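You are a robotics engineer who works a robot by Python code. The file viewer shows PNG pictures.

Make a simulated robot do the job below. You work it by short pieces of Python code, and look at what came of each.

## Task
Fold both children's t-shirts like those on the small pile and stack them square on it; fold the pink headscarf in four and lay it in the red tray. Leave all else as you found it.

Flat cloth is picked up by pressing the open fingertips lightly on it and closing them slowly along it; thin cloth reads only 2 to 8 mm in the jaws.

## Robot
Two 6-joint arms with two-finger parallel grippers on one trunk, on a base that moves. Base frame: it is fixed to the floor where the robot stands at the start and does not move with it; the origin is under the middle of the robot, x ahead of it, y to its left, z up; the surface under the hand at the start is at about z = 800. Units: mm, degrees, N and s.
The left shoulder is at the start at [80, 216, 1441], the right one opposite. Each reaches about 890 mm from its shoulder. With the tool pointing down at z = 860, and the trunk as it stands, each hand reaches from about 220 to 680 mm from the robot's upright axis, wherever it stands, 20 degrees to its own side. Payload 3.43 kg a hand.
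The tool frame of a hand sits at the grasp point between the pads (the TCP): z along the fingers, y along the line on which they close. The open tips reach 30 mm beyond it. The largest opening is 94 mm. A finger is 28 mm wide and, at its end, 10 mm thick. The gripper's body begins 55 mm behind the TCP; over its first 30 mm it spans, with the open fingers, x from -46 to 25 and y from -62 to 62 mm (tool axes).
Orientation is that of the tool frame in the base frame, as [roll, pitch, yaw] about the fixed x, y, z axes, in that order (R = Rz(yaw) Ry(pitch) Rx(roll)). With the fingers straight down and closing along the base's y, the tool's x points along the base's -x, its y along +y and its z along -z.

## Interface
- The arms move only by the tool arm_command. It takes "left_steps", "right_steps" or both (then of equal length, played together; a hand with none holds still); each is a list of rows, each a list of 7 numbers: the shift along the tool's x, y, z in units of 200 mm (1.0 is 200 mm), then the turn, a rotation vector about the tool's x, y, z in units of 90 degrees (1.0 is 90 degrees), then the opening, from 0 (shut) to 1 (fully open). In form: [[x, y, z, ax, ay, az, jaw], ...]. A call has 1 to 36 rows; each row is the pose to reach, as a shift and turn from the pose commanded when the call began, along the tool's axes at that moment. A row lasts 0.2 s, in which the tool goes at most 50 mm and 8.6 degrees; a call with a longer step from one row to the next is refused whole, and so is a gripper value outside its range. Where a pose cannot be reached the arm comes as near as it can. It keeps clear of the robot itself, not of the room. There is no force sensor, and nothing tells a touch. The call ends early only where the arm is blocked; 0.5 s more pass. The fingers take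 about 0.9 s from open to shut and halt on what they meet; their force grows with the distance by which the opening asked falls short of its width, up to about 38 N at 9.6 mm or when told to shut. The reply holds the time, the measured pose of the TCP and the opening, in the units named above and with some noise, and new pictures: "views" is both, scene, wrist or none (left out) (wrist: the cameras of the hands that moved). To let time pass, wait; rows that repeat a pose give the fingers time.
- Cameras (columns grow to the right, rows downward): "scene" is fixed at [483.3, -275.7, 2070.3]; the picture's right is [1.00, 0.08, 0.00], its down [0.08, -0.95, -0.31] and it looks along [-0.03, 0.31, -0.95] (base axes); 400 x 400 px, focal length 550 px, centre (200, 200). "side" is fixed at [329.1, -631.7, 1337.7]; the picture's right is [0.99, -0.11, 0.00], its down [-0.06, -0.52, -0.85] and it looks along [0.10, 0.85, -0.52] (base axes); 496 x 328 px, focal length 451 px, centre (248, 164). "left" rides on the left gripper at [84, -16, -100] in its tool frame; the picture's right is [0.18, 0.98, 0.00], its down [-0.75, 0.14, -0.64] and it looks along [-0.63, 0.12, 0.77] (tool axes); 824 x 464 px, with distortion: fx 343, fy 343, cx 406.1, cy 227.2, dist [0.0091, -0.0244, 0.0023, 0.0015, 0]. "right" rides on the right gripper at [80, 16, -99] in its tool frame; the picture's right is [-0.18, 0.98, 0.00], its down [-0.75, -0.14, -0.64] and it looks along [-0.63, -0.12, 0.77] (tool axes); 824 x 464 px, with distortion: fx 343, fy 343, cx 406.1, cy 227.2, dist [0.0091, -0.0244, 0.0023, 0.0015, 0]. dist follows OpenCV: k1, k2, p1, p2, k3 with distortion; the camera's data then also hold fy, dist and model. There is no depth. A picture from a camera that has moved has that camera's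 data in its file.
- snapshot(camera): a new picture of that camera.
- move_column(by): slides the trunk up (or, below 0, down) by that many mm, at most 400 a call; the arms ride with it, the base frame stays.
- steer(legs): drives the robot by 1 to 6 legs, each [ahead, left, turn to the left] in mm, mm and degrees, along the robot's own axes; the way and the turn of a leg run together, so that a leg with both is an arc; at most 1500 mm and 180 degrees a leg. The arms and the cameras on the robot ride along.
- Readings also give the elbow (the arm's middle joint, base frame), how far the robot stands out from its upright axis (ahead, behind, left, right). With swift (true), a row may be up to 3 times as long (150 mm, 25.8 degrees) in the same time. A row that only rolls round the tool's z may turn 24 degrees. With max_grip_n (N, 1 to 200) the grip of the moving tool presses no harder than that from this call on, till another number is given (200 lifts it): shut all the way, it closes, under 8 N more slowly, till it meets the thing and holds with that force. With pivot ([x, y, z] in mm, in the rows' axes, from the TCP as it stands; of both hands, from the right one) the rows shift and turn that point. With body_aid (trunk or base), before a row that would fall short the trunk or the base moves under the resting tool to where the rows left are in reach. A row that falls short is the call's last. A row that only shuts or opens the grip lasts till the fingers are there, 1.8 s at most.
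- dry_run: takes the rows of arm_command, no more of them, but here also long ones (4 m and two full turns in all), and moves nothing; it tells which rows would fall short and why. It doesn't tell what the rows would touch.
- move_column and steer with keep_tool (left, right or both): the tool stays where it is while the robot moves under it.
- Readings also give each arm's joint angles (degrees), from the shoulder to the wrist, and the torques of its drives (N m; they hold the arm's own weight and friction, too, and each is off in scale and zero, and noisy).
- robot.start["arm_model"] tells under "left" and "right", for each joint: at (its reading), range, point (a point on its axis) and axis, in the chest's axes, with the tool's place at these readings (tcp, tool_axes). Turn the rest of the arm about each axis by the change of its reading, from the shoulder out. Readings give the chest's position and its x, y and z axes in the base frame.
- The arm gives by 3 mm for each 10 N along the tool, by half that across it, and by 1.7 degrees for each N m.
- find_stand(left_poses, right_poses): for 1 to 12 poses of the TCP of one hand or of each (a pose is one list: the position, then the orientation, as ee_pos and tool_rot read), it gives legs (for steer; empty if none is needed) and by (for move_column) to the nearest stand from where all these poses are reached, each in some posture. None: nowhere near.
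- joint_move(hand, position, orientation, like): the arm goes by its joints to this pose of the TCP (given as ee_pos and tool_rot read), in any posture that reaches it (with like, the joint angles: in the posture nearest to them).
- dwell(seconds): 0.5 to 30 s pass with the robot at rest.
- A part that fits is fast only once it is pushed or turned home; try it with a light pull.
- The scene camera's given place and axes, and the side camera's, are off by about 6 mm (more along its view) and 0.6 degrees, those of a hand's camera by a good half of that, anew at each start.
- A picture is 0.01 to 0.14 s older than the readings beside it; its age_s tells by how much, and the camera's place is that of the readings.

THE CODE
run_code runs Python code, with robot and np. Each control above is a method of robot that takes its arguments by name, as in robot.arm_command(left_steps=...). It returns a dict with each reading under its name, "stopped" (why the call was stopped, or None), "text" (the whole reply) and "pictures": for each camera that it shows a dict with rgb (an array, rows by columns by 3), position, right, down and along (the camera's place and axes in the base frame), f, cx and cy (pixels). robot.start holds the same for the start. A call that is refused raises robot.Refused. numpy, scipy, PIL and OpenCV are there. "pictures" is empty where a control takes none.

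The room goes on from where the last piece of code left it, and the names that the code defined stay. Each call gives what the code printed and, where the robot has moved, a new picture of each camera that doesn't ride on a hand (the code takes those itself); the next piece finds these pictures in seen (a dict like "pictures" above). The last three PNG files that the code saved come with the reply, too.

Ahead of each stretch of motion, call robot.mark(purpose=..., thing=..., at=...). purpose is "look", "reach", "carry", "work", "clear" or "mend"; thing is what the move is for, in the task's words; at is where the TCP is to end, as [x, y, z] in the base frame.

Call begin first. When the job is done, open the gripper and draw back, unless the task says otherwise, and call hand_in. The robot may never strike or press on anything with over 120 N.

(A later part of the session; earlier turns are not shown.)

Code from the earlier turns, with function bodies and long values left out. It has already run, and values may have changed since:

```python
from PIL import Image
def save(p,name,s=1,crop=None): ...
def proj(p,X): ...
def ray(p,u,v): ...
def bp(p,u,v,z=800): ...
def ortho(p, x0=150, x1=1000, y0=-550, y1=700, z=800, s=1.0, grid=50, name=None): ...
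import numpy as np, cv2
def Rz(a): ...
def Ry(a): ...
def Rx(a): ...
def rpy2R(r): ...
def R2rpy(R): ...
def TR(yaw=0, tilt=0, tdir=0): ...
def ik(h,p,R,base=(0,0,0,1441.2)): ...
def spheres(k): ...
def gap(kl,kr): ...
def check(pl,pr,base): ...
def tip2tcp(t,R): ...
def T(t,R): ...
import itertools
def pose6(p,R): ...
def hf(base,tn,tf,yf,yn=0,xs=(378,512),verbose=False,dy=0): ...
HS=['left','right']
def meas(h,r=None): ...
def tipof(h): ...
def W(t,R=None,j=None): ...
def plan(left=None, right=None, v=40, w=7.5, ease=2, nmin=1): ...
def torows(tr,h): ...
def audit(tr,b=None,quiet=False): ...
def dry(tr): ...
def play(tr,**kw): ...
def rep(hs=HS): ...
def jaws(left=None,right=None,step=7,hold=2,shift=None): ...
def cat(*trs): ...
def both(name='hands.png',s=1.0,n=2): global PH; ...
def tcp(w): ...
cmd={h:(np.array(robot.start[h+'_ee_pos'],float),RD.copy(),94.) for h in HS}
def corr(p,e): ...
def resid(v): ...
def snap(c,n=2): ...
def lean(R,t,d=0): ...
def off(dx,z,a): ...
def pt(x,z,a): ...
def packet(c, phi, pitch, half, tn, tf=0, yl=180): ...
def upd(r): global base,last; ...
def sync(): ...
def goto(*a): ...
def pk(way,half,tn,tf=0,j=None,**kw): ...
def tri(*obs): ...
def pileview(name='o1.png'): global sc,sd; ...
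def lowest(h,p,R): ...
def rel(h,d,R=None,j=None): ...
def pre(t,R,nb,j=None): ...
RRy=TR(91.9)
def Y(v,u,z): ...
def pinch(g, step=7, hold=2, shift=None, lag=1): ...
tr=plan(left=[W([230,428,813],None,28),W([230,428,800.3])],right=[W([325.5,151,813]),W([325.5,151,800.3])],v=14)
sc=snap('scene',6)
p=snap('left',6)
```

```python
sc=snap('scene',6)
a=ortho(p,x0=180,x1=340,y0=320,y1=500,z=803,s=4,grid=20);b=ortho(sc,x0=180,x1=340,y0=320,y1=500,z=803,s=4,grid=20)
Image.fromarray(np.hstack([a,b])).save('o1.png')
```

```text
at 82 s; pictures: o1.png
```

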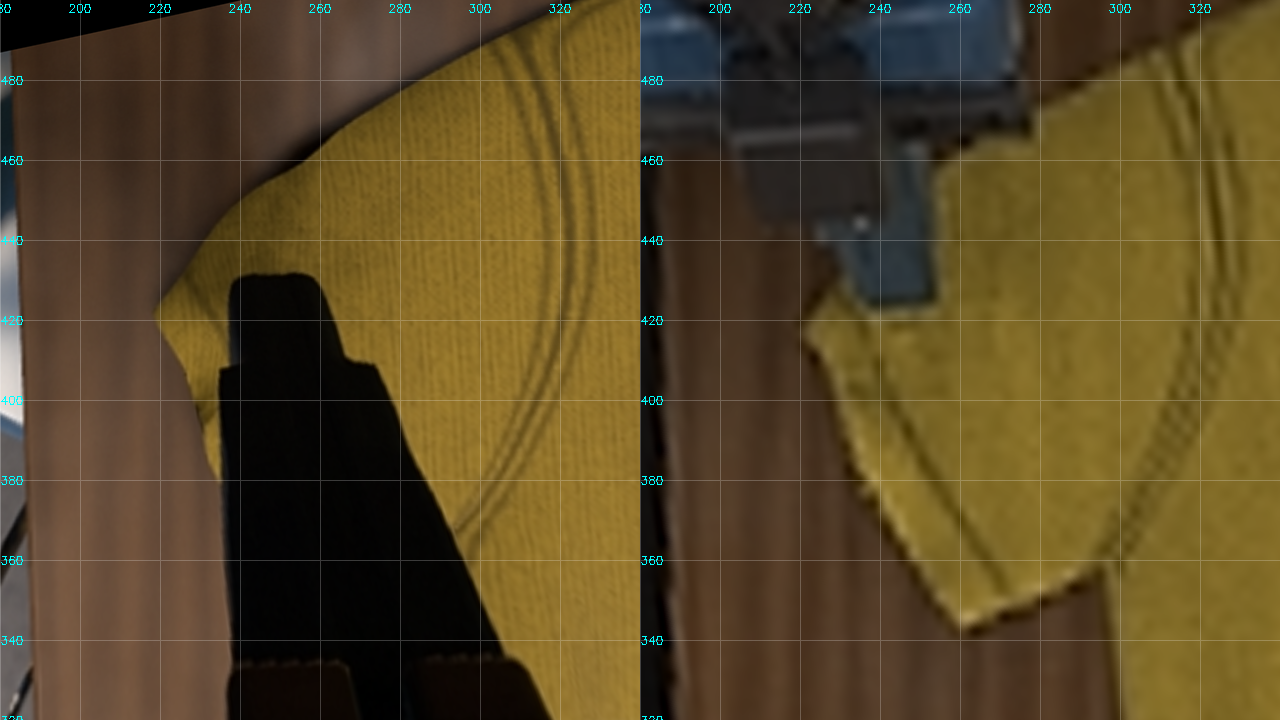

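```python
robot.mark(purpose='mend',thing='yellow t-shirt',at=[254,409,830])
RS=TR(-63)
tr=plan(left=[W([253,411,822],TR(-66),38),W([254,409,812],RS,38),W([254,409,800.2],RS,38)],v=10,w=7,ease=1)
audit(tr);play(tr);both('h0.png')
play(pinch(['left'],shift={'left':[15.1,7.7,0]},hold=1))
p=snap('left',6)
save(np.clip((p['rgb'][40:300,260:600]/255.)**0.6*255*1.2,0,255),'o1.png',3)
```

```text
rows 7 margins L,R,gap [ 26.  26. 172.] at [0 0 6]
left tip [254.7 408.5 802.5] err [ 0.8 -0.5  2.3] rot 0.3 open 38.1 tq [0.19, -2.27, -0.58, 4.07, 0.13, 0.22, -0.11]
t 84.1 base (48.6, 199.7, 0.0, 1441.3)
left tip [269.3 416.  802.5] err [ 0.2 -0.7  2.3] rot 0.2 open 3.3 tq [-0.21, -2.13, -0.55, 3.98, 0.15, 0.32, -0.05]
t 86.8 base (48.5, 199.7, 0.0, 1441.2)
at 87 s; pictures: scene, side, h0.png, o1.png
```

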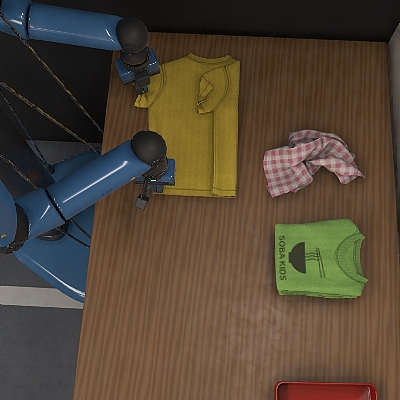

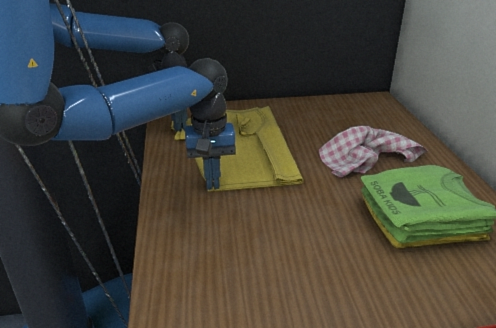

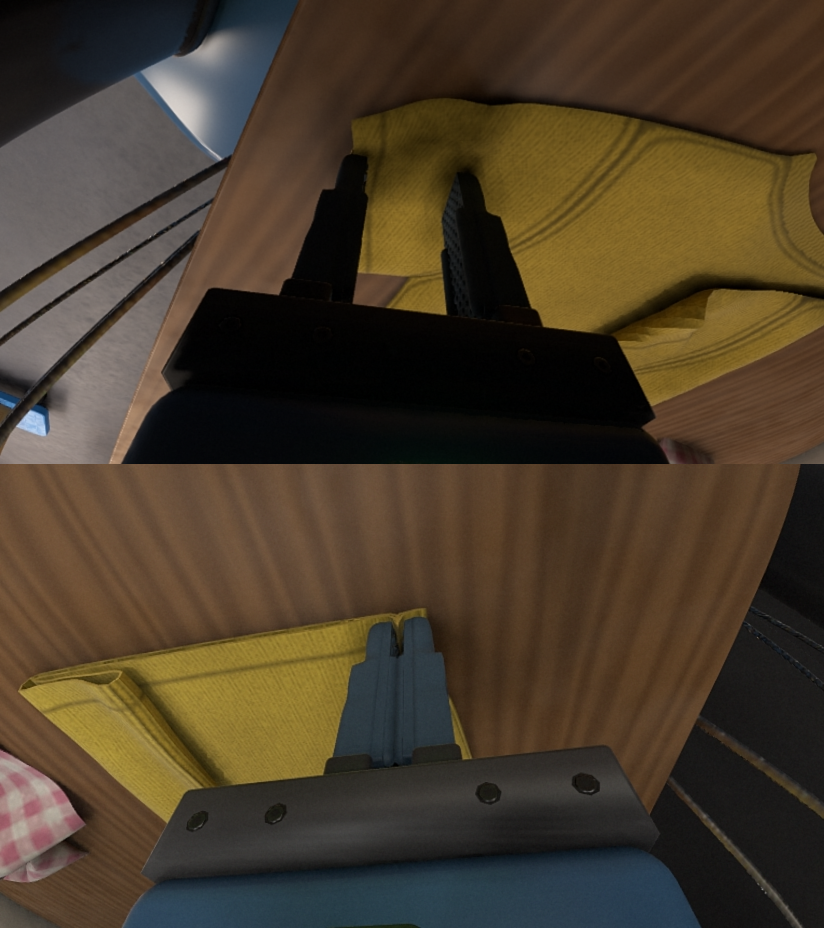

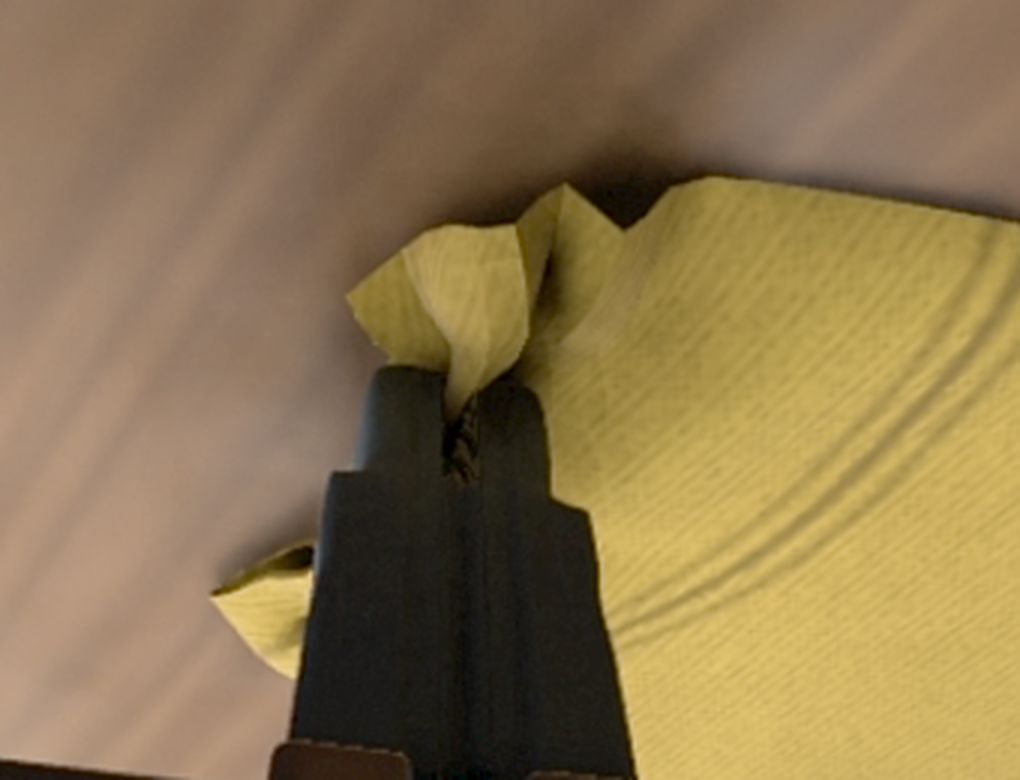

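```python
O=np.array([452,138.6])
ws=[(-164,841,0,-66),(-118,885,-5,-80),(-60,889,-15,-96),(-20,859,-25,-108),(1,828,-30,-112)]
wh=[(-107,816,0),(-94,834,-6),(-76,840,-16),(-61,834,-26),(-51,822,-31)]
tr=plan(left=[W(Y(v,283,z),lean(TR(yw),t,1.9)) for v,z,t,yw in ws],right=[W(Y(v,17,z),lean(RRy,t,1.9)) for v,z,t in wh],v=24)
m=audit(tr);print(m.round().T)
if m.min()>0:
    robot.mark(purpose='work',thing='yellow t-shirt',at=[459,422,854])
    play(tr);both(s=1.5)
    sc=snap('scene',6);ortho(sc,x0=290,x1=640,y0=110,y1=560,z=808,s=2.3,grid=20,name='o1.png');
```

```text
rows 14 margins L,R,gap [ -5.   2. 169.] at [ 9 11  7]
[[ 31.  28.  24.  20.  13.   8.   3.  -1.  -4.  -5.  -5.  -3.  -1.   0.]
 [ 26.  25.  23.  21.  18.  15.  11.   8.   6.   4.   2.   2.   3.   3.]
 [175. 175. 174. 173. 171. 170. 169. 169. 169. 169. 170. 171. 171. 172.]]
at 87 s; pictures: none, as the robot has not moved
```

```python
ws=[(-164,841,0,-66),(-118,885,0,-80),(-60,889,-6,-96),(-20,859,-17,-108),(1,828,-28,-112)]
wh=[(-107,816,0),(-94,834,-5),(-76,840,-14),(-61,834,-24),(-51,822,-31)]
tr=plan(left=[W(Y(v,283,z),lean(TR(yw),t,1.9)) for v,z,t,yw in ws],right=[W(Y(v,17,z),lean(RRy,t,1.9)) for v,z,t in wh],v=24)
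m=audit(tr)
if m.min()>0:
    robot.mark(purpose='work',thing='yellow t-shirt',at=[458,422,854])
    play(tr);both(s=1.5)
    sc=snap('scene',6);ortho(sc,x0=290,x1=640,y0=110,y1=560,z=808,s=2.3,grid=20,name='o1.png');
```

```text
rows 14 margins L,R,gap [  0.   3. 169.] at [11 11  8]
left tip [444.2 421.4 827.2] err [ 0.4 -0.1 -0.7] rot 0.5 open 3.3 tq [0.12, 11.44, -0.6, 6.18, -0.01, -0.5, -0.05]
right tip [401.5 154.4 822.6] err [0.9 0.4 0.7] rot 0.5 open 3.6 tq [-0.33, 8.28, -0.13, 5.32, -0.01, -0.7, -0.04]
t 90.1 base (49.8, 200.2, 0.0, 1441.2)
at 90 s; pictures: scene, side, hands.png, o1.png
```

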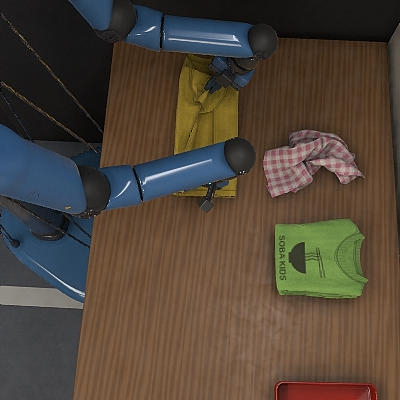

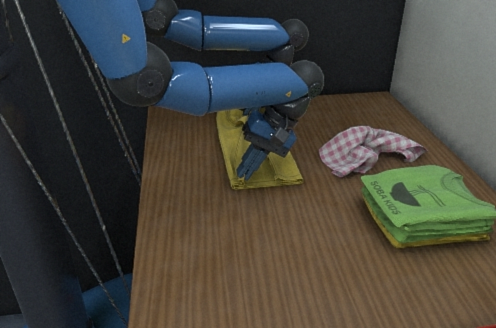

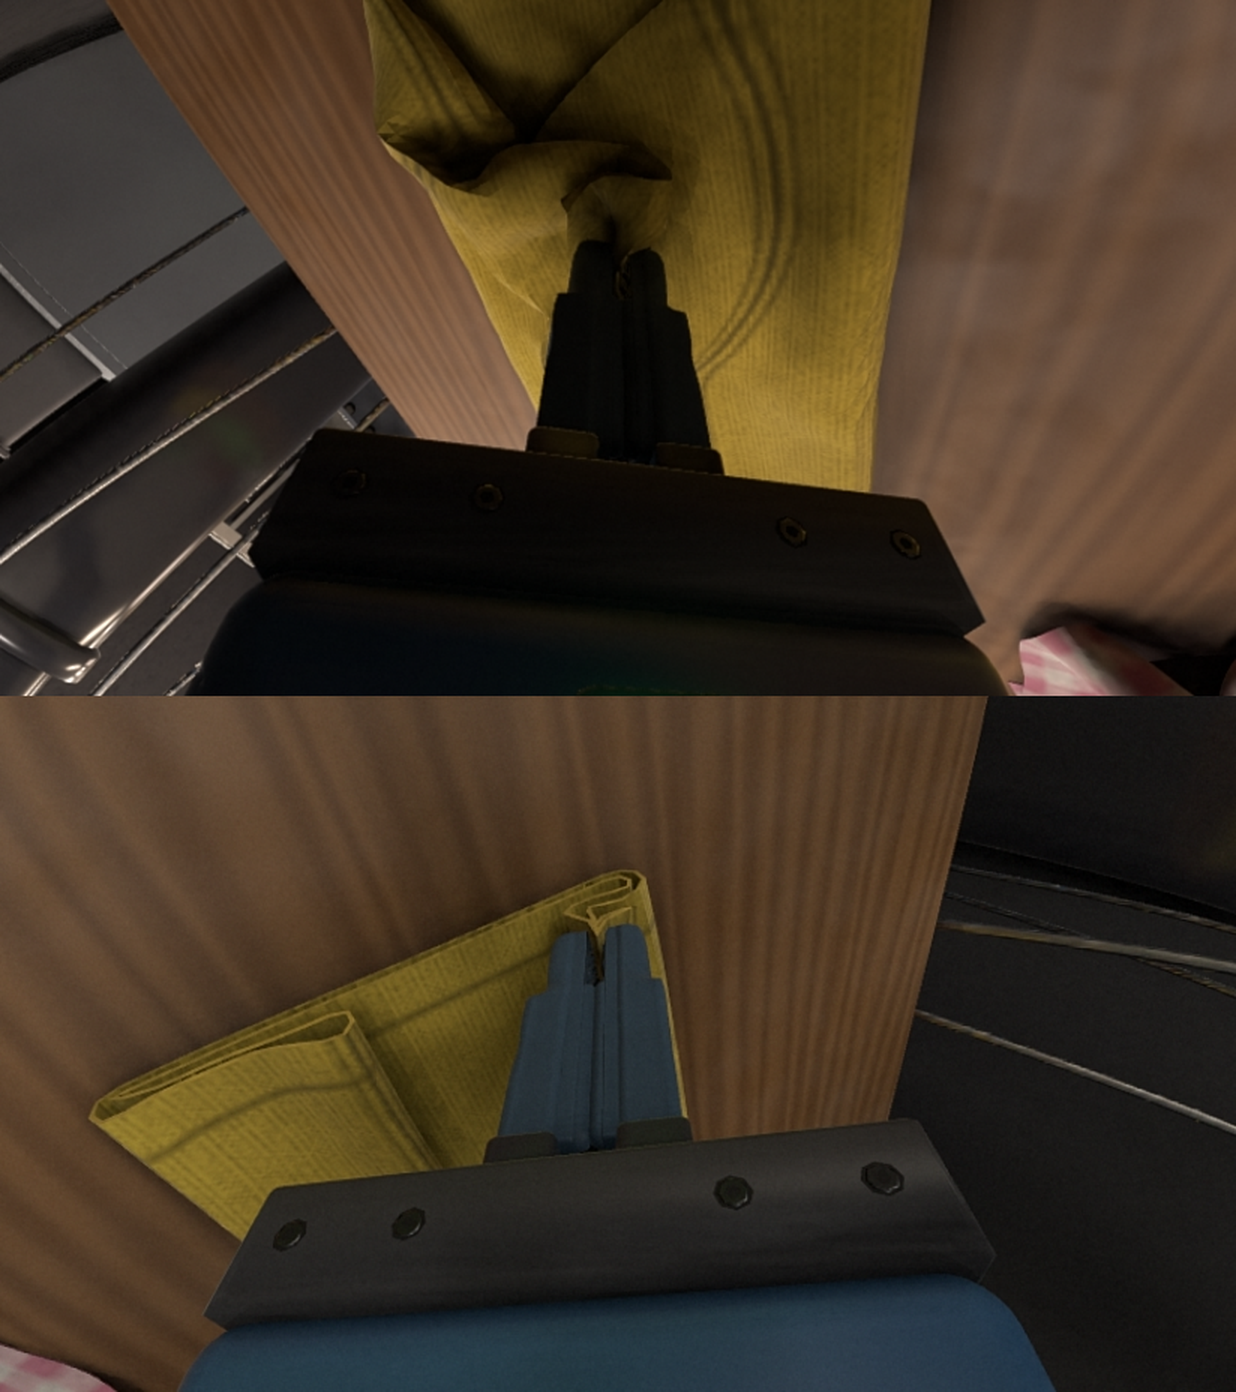

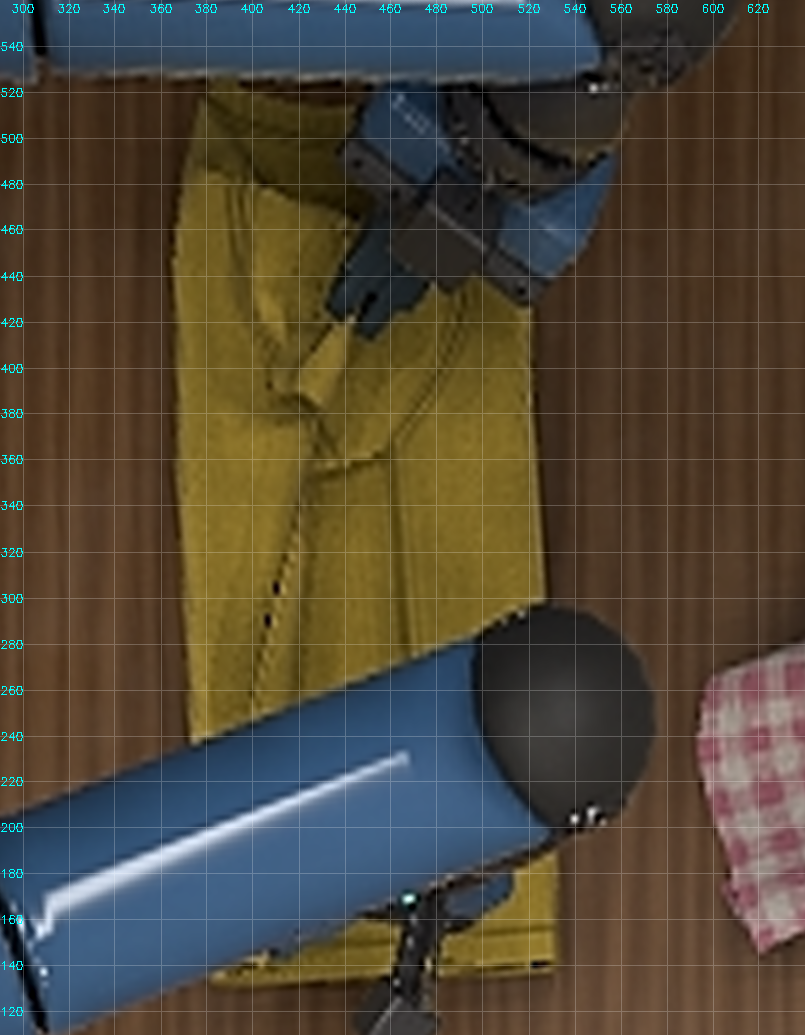

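```python
robot.mark(purpose='clear',thing='yellow t-shirt',at=[520,390,900])
t1=plan(left=[rel('left',[0,0,0],lean(TR(-112),-25,1.9),22)],right=[rel('right',[0,0,1],None,22)],nmin=3,ease=0)
play(t1)
tr=plan(left=[rel('left',[50,-18,-2],lean(TR(-112),-18,1.9)),W([520,360,875],TR(-130),30)],
        right=[rel('right',[42,1,0],lean(RRy,-25,1.9)),W([440,120,870],TR(65),30)],v=26)
m=audit(tr); print(m.round().T)
play(tr);both()
sc=snap('scene',6);ortho(sc,x0=290,x1=640,y0=110,y1=560,z=808,s=2.3,grid=20,name='o1.png');
```

```text
left tip [445.  421.5 826.9] err [ 1.3  0.1 -1.1] rot 0.2 open 22.5 tq [-0.29, 11.2, -0.63, 6.39, -0.06, -0.37, -0.04]
right tip [401.3 154.5 823.1] err [0.6 0.5 0.2] rot 0.6 open 22.2 tq [-0.29, 8.74, 0.19, 5.11, 0.06, -0.68, -0.07]
t 91.3 base (49.9, 200.2, 0.0, 1441.2)
rows 9 margins L,R,gap [  3.   3. 149.] at [0 0 3]
[[  3.   5.   9.  11.  12.  12.  13.  14.  14.]
 [  3.   5.   7.   8.   9.  10.  12.  13.  13.]
 [169. 164. 152. 149. 150. 152. 153. 152. 152.]]
left tip [520.9 360.  874.4] err [ 1.   0.2 -0.6] rot 0.4 open 30.3 tq [-0.06, 11.45, -0.57, 6.48, 0.0, 0.04, -0.06]
right tip [440.6 119.6 870.4] err [ 0.4 -0.5  0.4] rot 0.5 open 30.3 tq [-0.79, 5.21, 0.02, 6.03, -0.12, 0.13, -0.08]
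t 93.8 base (49.7, 200.1, 0.0, 1441.2)
at 94 s; pictures: scene, side, hands.png, o1.png
```

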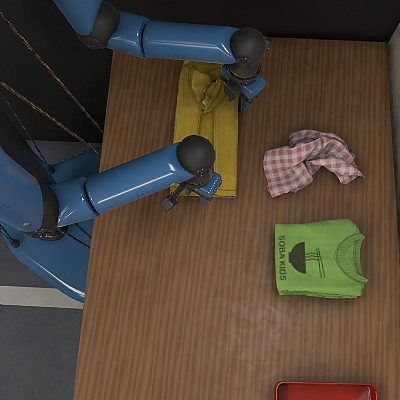

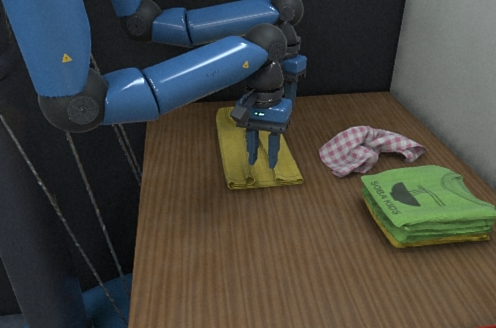

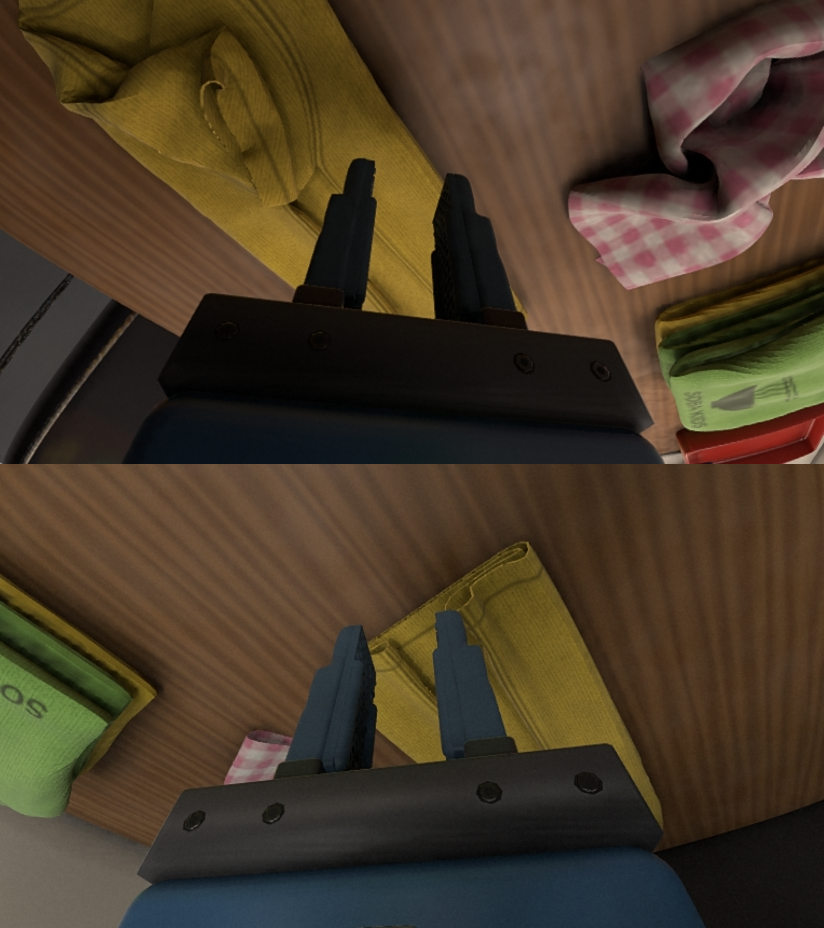

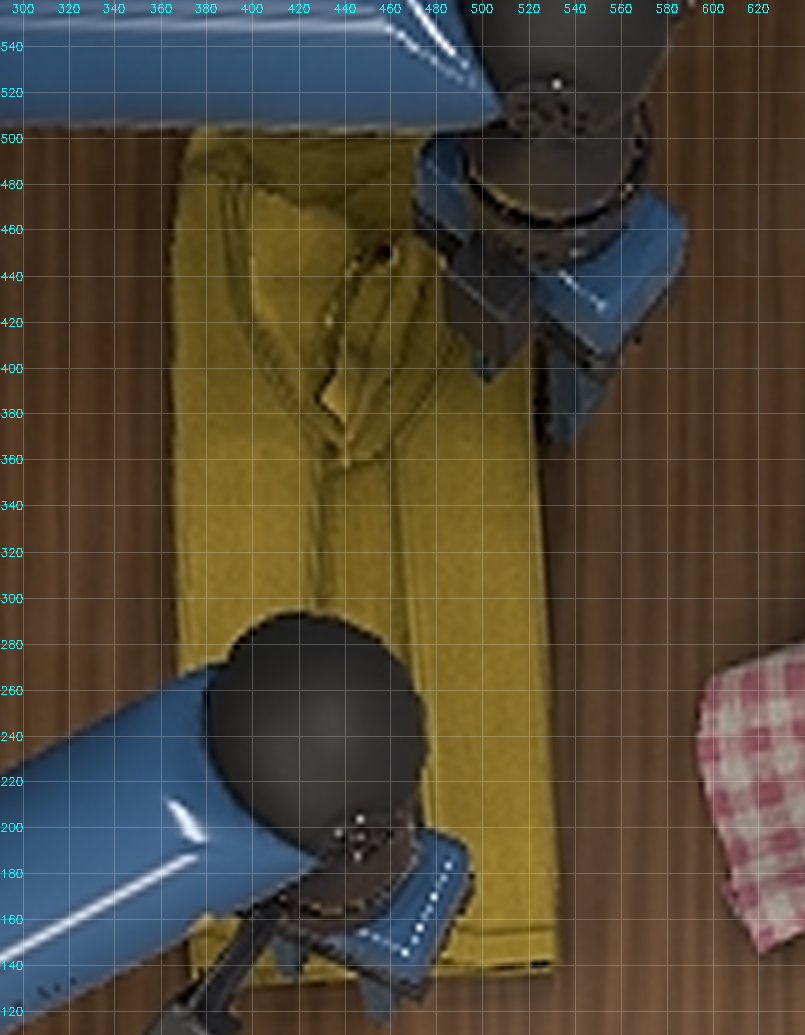

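```python
p=snap('left',8)
save(np.clip((p['rgb'][0:260,0:380]/255.)**0.7*255*1.3,0,255),'o1.png',3.6)
sd=snap('side',6);save(sd,'o2.png',8,(200,90,320,200))
```

```text
at 94 s; pictures: o1.png, o2.png
```

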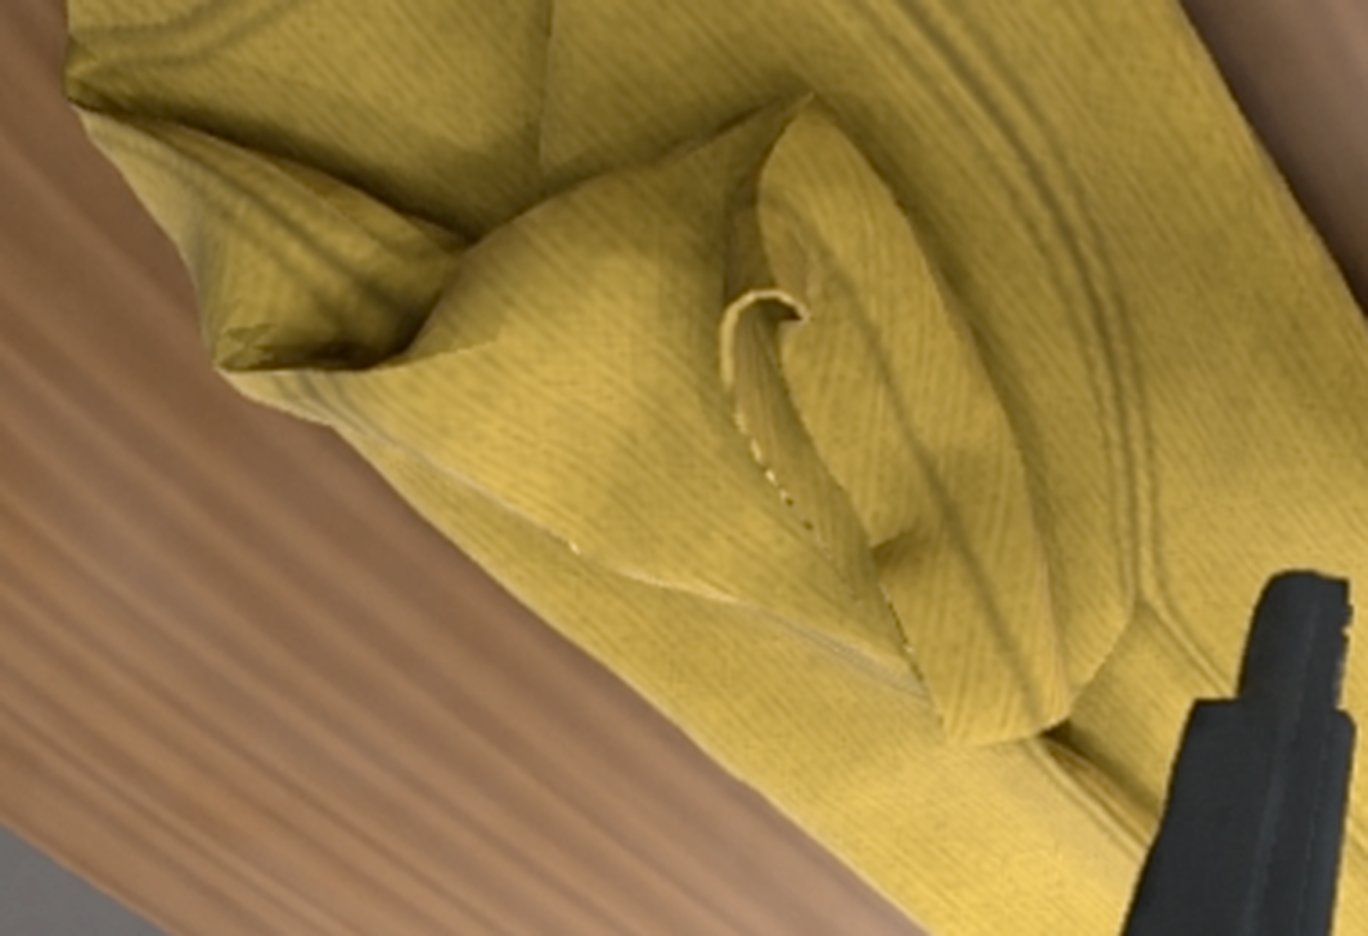

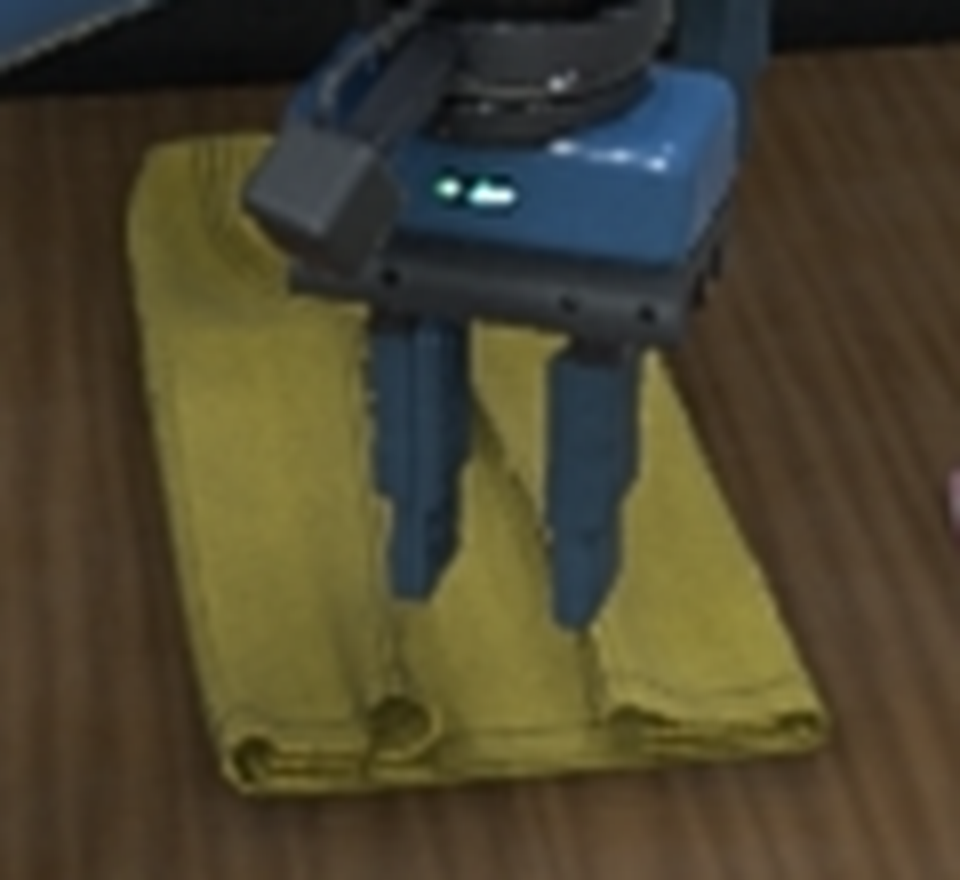

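```python
def ev(poses,b,half,tn,tf=0):
    out=[]
    for c,phi,pts in poses:
        best=(-99,)
        for pi in pts:
            l,r=packet(c,phi,pi,half,tn,tf); m=check(T(*l),T(*r),b)
            best=max(best,(min(m[0],m[1],m[2]/2),pi,*m))
        out.append(np.round(best).astype(int).tolist())
    return min(o[0] for o in out),out
for yf in [20,-30]:
  res=[]
  half_=[([454,163,803],2,[0]),([456,60,880],2,[0,-15,15]),([458,yf-20,965],2,[0,15,30]),([456,yf+80,920],2,[15,30]),([454,yf+160,830],2,[25,35])]
  for bx,by,th,zc in itertools.product([20,50,70],[180,200,220,235],[-45,-35,-25,-15],[1391,1441,1480]):
    for tn in [20,28]:
        s,o=ev(half_,(bx,by,th,zc),61,tn); res.append((s,bx,by,th,zc,tn,o))
  for r in sorted(res,reverse=True)[:7]: print(r)
  res=[]
  carry=[([458,yf+28,808],2,[0]),([470,yf+20,980],5,[10,20,30]),([560,yf-10,1060],25,[25,35,45]),([838,-4,1058],92,[45,52,60]),([660,-7,885],92,[55])]
  for bx,by,th,zc in itertools.product([20,50,70],[100,140,180,220],[-35,-25,-15,-5],[1391,1441,1480]):
    for tn in [20,28]:
        s,o=ev(carry,(bx,by,th,zc),61,tn); res.append((s,bx,by,th,zc,tn,o))
  print('carry')
  for r in sorted(res,reverse=True)[:7]: print(r)
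  print()
```

```text
(16, 70, 235, -15, 1441, 28, [[27, 0, 27, 47, 72], [27, 15, 27, 30, 72], [19, 30, 28, 19, 72], [20, 30, 29, 20, 63], [16, 25, 17, 28, 32]])
(14, 70, 235, -15, 1480, 28, [[34, 0, 34, 51, 72], [34, 15, 34, 38, 72], [25, 30, 34, 25, 72], [25, 30, 27, 25, 61], [14, 25, 14, 34, 40]])
(14, 50, 235, -15, 1441, 28, [[28, 0, 28, 49, 69], [28, 15, 28, 32, 72], [21, 30, 28, 21, 72], [21, 30, 28, 21, 58], [14, 25, 15, 30, 27]])
(12, 70, 235, -25, 1480, 28, [[33, 0, 33, 49, 72], [32, 15, 32, 42, 72], [29, 30, 33, 29, 72], [26, 30, 26, 28, 58], [12, 25, 12, 34, 33]])
(12, 70, 235, -25, 1441, 28, [[26, 0, 26, 49, 72], [25, 15, 25, 34, 72], [23, 30, 26, 23, 72], [23, 30, 28, 23, 60], [12, 25, 15, 32, 24]])
(12, 70, 220, -15, 1441, 28, [[27, 0, 27, 48, 68], [26, 15, 26, 31, 72], [19, 30, 27, 19, 72], [18, 30, 28, 18, 57], [12, 25, 14, 27, 23]])
(12, 50, 235, -15, 1480, 28, [[32, 0, 32, 54, 72], [35, 15, 35, 40, 72], [27, 30, 35, 27, 72], [25, 15, 25, 34, 71], [12, 25, 12, 36, 36]])
carry
(17, 50, 100, -5, 1480, 28, [[24, 0, 24, 50, 70], [17, 20, 17, 18, 41], [27, 45, 34, 27, 72], [17, 60, 24, 17, 72], [19, 55, 30, 19, 72]])
(16, 70, 140, -5, 1480, 28, [[21, 0, 21, 44, 72], [19, 20, 19, 20, 57], [21, 45, 36, 21, 72], [23, 60, 23, 23, 72], [16, 55, 26, 16, 72]])
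(16, 70, 100, -5, 1480, 28, [[30, 0, 30, 48, 72], [16, 20, 16, 16, 43], [25, 45, 33, 25, 72], [26, 60, 32, 26, 72], [20, 55, 35, 20, 72]])
(15, 50, 140, -5, 1480, 28, [[15, 0, 15, 47, 72], [19, 20, 19, 21, 55], [24, 45, 37, 24, 72], [15, 60, 16, 15, 72], [15, 55, 21, 15, 72]])
(14, 50, 180, -5, 1441, 28, [[18, 0, 18, 41, 72], [15, 20, 15, 16, 59], [15, 45, 34, 15, 72], [14, 60, 14, 20, 72], [20, 55, 24, 20, 72]])
(13, 70, 220, -15, 1441, 20, [[27, 0, 27, 42, 58], [13, 20, 15, 13, 58], [19, 45, 34, 19, 58], [18, 60, 29, 18, 58], [25, 55, 31, 25, 58]])
(13, 70, 180, -5, 1441, 28, [[24, 0, 24, 39, 72], [14, 20, 15, 14, 62], [13, 45, 33, 13, 72], [22, 60, 22, 29, 72], [21, 55, 29, 21, 72]])

(21, 70, 235, -25, 1441, 28, [[26, 0, 26, 49, 72], [25, 15, 25, 34, 72], [21, 30, 29, 21, 72], [28, 30, 31, 28, 72], [22, 25, 22, 35, 54]])
(21, 50, 235, -25, 1441, 28, [[26, 0, 26, 51, 67], [25, 15, 25, 37, 72], [24, 30, 30, 24, 72], [29, 30, 30, 29, 72], [21, 25, 21, 36, 48]])
(20, 70, 235, -15, 1480, 28, [[34, 0, 34, 51, 72], [34, 15, 34, 38, 72], [23, 30, 38, 23, 72], [31, 30, 32, 31, 72], [20, 25, 20, 38, 63]])
(20, 70, 235, -15, 1480, 20, [[29, 0, 34, 52, 57], [29, 15, 34, 36, 58], [25, 30, 38, 25, 58], [27, 15, 27, 30, 58], [20, 25, 20, 32, 39]])
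(20, 70, 235, -25, 1480, 28, [[33, 0, 33, 49, 72], [32, 15, 32, 42, 72], [28, 30, 36, 28, 72], [32, 30, 32, 33, 72], [20, 25, 20, 40, 59]])
(20, 70, 235, -35, 1441, 28, [[25, 0, 25, 44, 68], [24, 15, 24, 39, 72], [26, 30, 28, 26, 72], [30, 30, 30, 31, 72], [20, 25, 20, 35, 45]])
(20, 70, 220, -25, 1441, 28, [[26, 0, 26, 46, 67], [25, 15, 25, 35, 72], [22, 30, 28, 22, 72], [26, 30, 30, 26, 72], [20, 25, 20, 34, 46]])
carry
(18, 70, 100, -5, 1480, 28, [[18, 0, 18, 43, 72], [19, 20, 19, 21, 60], [20, 45, 37, 20, 72], [26, 60, 32, 26, 72], [20, 55, 35, 20, 72]])
(16, 70, 140, -15, 1480, 20, [[23, 0, 23, 50, 58], [17, 20, 20, 17, 57], [26, 45, 38, 26, 58], [16, 60, 40, 16, 58], [26, 55, 38, 26, 58]])
(16, 70, 140, -15, 1441, 28, [[30, 0, 30, 42, 72], [16, 30, 21, 16, 70], [18, 45, 32, 18, 72], [16, 60, 50, 16, 72], [25, 55, 53, 25, 72]])
(15, 50, 140, -5, 1441, 28, [[15, 0, 15, 40, 72], [16, 30, 23, 16, 69], [15, 45, 35, 15, 72], [24, 60, 24, 24, 72], [25, 55, 35, 25, 72]])
(14, 70, 180, -15, 1441, 20, [[25, 0, 25, 41, 58], [14, 20, 15, 14, 58], [19, 45, 35, 19, 58], [22, 60, 40, 22, 58], [29, 55, 43, 30, 58]])
(14, 70, 100, -15, 1480, 20, [[29, 0, 33, 52, 58], [14, 20, 17, 14, 47], [23, 45, 35, 23, 58], [17, 60, 49, 17, 58], [29, 55, 47, 32, 58]])
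(13, 70, 180, -15, 1441, 28, [[25, 0, 25, 41, 72], [19, 30, 23, 19, 72], [16, 45, 35, 16, 72], [13, 60, 40, 13, 72], [20, 55, 43, 20, 72]])
at 94 s; pictures: none, as the robot has not moved
```

```python
robot.mark(purpose='reach',thing='yellow t-shirt',at=[516,165,865])
goto(60,225,-18)
TN=22;HALF=61.5
gl,gr=packet([454.5,163.2,803],1.9,0,HALF,TN)
tr=plan(left=[W(gl[0]+[0,0,32],gl[1],36)],right=[W(gr[0]+[-3,0,36],gr[1],36)],v=30)
m=audit(tr);play(tr);both()
a=ortho(PH['left'],x0=360,x1=580,y0=80,y1=240,z=806,s=3.3,grid=20)
b=ortho(PH['right'],x0=330,x1=550,y0=80,y1=240,z=806,s=3.3,grid=20)
Image.fromarray(np.hstack([a,b])).save('o2.png')
sc=snap('scene',6);ortho(sc,x0=290,x1=640,y0=110,y1=560,z=808,s=2.3,grid=20,name='o1.png');
```

```text
stopped None
left tip [557.  230.  874.5] err [ 0.4  1.2 -0.5] rot 0.3 open 30.3 tq [-0.44, 10.59, -0.53, 6.83, -0.04, 0.06, -0.09]
right tip [406.4  26.9 870.7] err [0.3 0.9 0.7] rot 0.6 open 30.3 tq [-0.31, 5.57, 0.18, 5.83, -0.11, -0.02, -0.11]
t 95.5 base (60.0, 223.9, -18.2, 1441.2)
rows 9 margins L,R,gap [14. 15. 49.] at [0 0 8]
left tip [515.3 166.2 836.1] err [-0.6  1.1  1.1] rot 0.2 open 36.3 tq [0.16, 10.51, -0.62, 6.82, 0.0, 0.03, -0.1]
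right tip [389.5 161.6 838.8] err [-0.4  0.3 -0.1] rot 0.4 open 36.3 tq [-0.25, 3.63, -0.19, 6.33, -0.21, 0.48, -0.07]
t 98.6 base (59.6, 223.8, -18.2, 1441.2)
at 99 s; pictures: scene, side, hands.png, o2.png, o1.png
```

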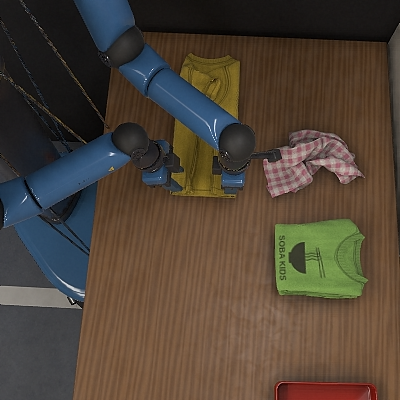

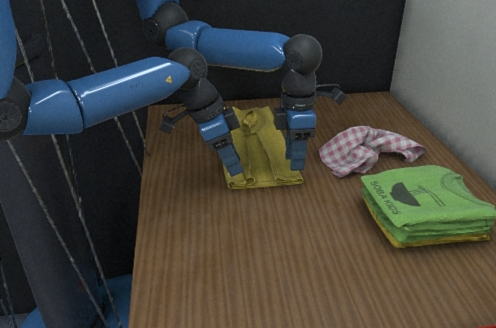

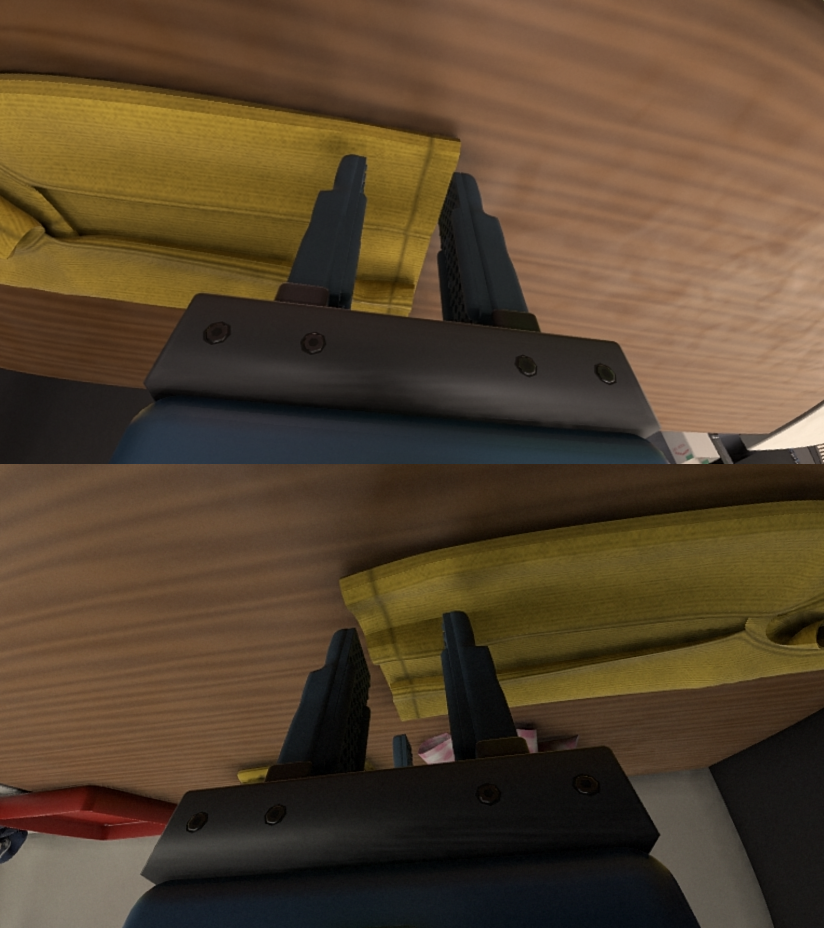

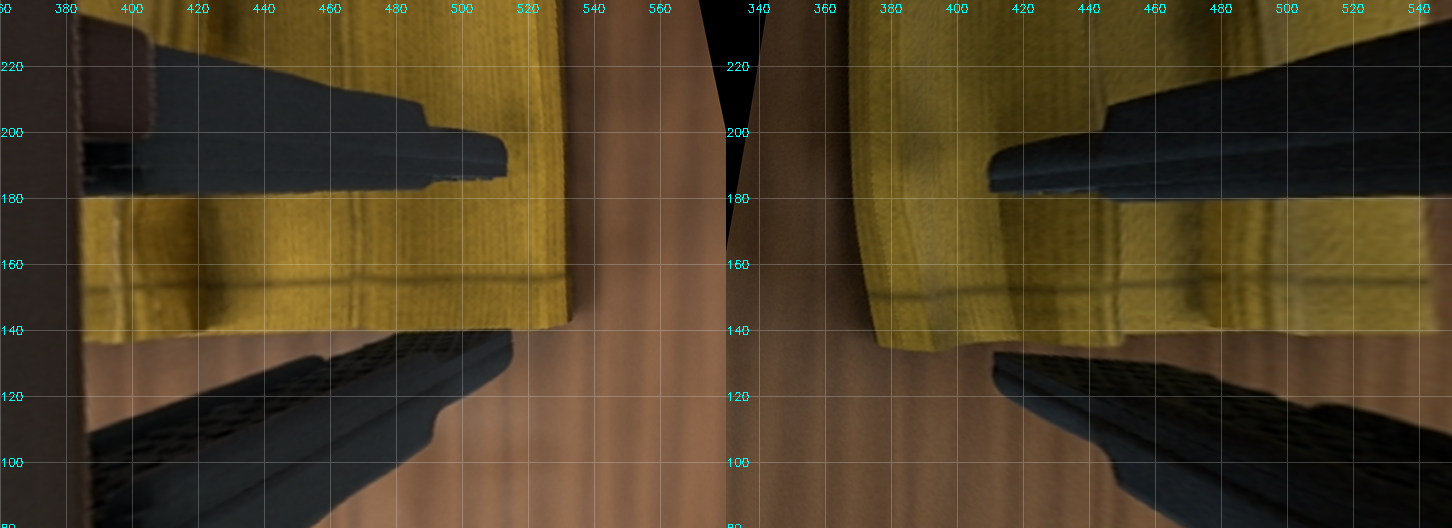

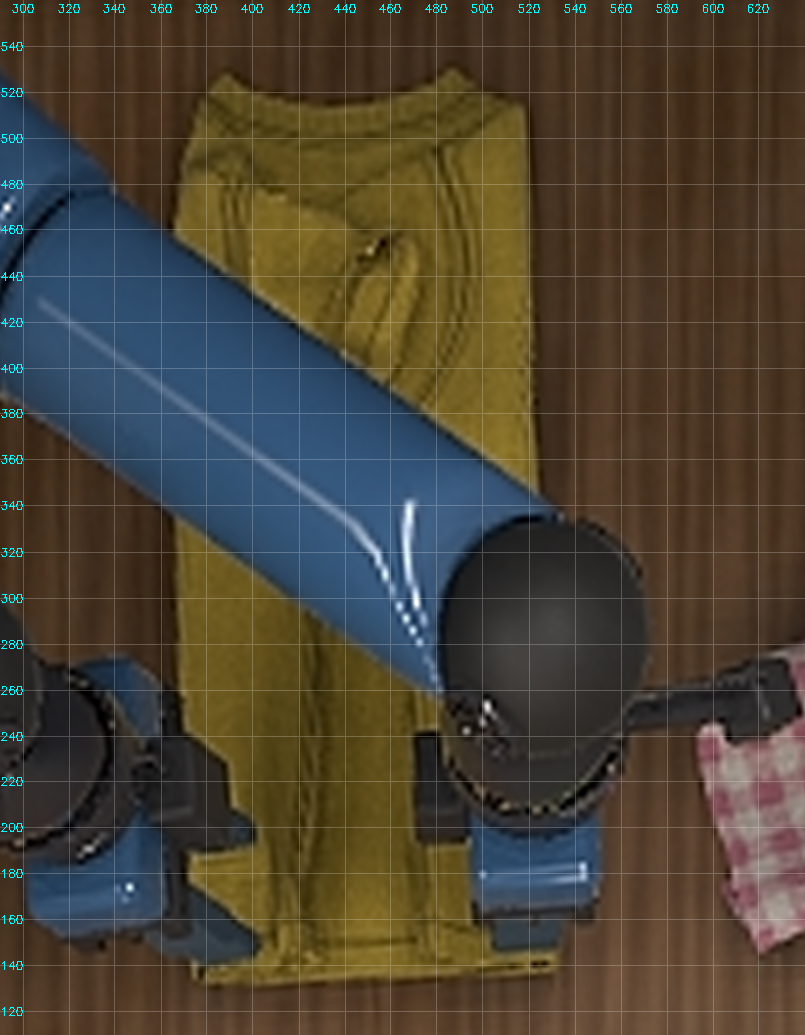

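```python
sync()
HALF=60.5
gl,gr=packet([455.5,165.2,803],1.9,0,HALF,TN)
tr=plan(left=[W([*gl[0][:2],815],gl[1],40),W([*gl[0][:2],802.2],gl[1])],right=[W([*gr[0][:2],820],gr[1],40),W([*gr[0][:2],806.6],gr[1])],v=14)
play(tr)
play(jaws(0,0,step=10,hold=1)); both(s=1.5)
```

```text
left tip [515.1 167.  804.9] err [-0.8 -0.1  2.7] rot 0.2 open 40.2 tq [0.07, 9.29, -0.51, 4.79, 0.13, 0.24, -0.11]
right tip [394.8 162.9 809.6] err [-0.4 -0.3  2.9] rot 0.4 open 40.2 tq [-0.3, 2.69, -0.04, 4.17, 0.04, 0.13, -0.07]
t 99.9 base (58.0, 224.1, -18.2, 1441.6)
left tip [515.8 166.8 804.7] err [-0.2 -0.2  2.5] rot 0.4 open 6.3 tq [-0.05, 8.47, -0.56, 4.58, -0.05, 0.23, -0.08]
right tip [395.4 163.8 809.6] err [0.2 0.7 2.9] rot 0.4 open 5.4 tq [-0.67, 2.1, -0.06, 3.88, 0.2, -0.13, -0.1]
t 107.3 base (58.3, 223.9, -18.2, 1441.3)
at 107 s; pictures: scene, side, hands.png
```

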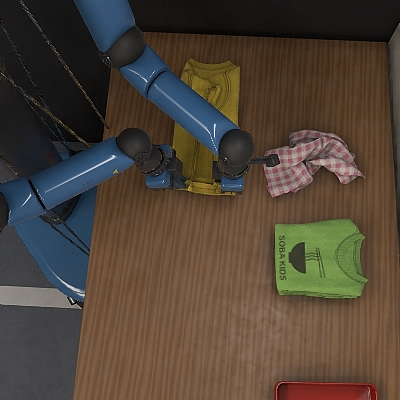

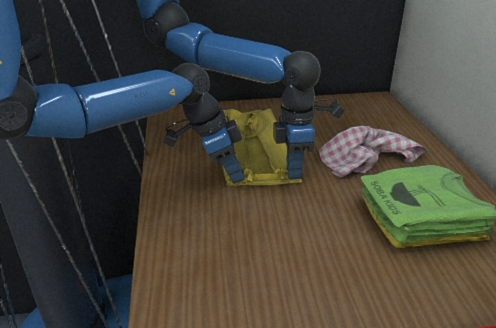

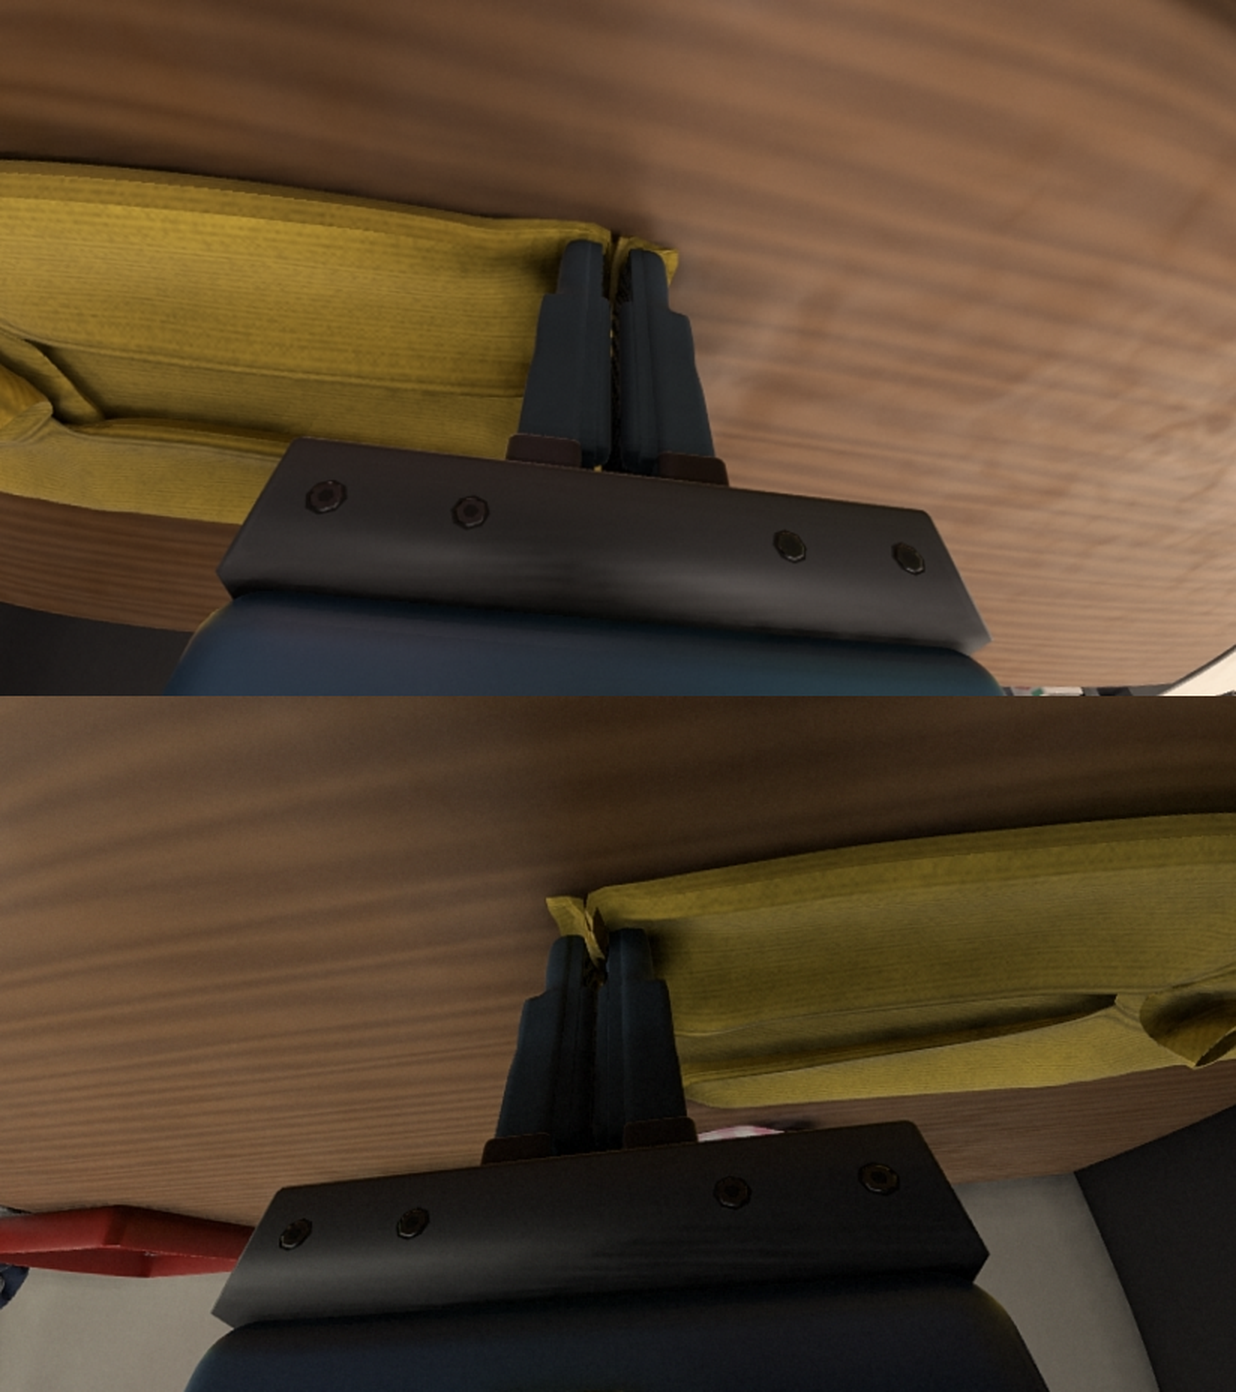

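```python
def ax(y,z): return [455.5-(y-165.2)*0.033,y,z]
tr=pk([(ax(150,822),1.9,-4),(ax(60,870),1.9,-8),(ax(-25,920),1.9,0),(ax(-55,955),1.9,12)],HALF,TN,v=30)
m=audit(tr)
robot.mark(purpose='work',thing='yellow t-shirt',at=[523,-47,984])
play(tr);both(s=1.0)
sc=snap('scene',6);ortho(sc,x0=290,x1=640,y0=-120,y1=330,z=806,s=2.3,grid=20,name='o1.png')
save(snap('side',4),'o2.png',2.5)
```

```text
rows 12 margins L,R,gap [15. 18. 52.] at [ 5 11  0]
left tip [522.8 -53.1 954.9] err [-0.3 -0.  -0.1] rot 0.3 open 6.0 tq [-0.08, 17.54, -0.56, 6.74, 0.12, 0.34, -0.09]
right tip [402.9 -56.3 960.2] err [ 0.7 -0.3  0.1] rot 0.2 open 5.1 tq [0.01, 2.53, 0.14, 6.13, -0.22, 0.66, -0.08]
t 110.4 base (59.5, 223.7, -18.2, 1441.2)
at 112 s; pictures: scene, side, hands.png, o1.png, o2.png
```

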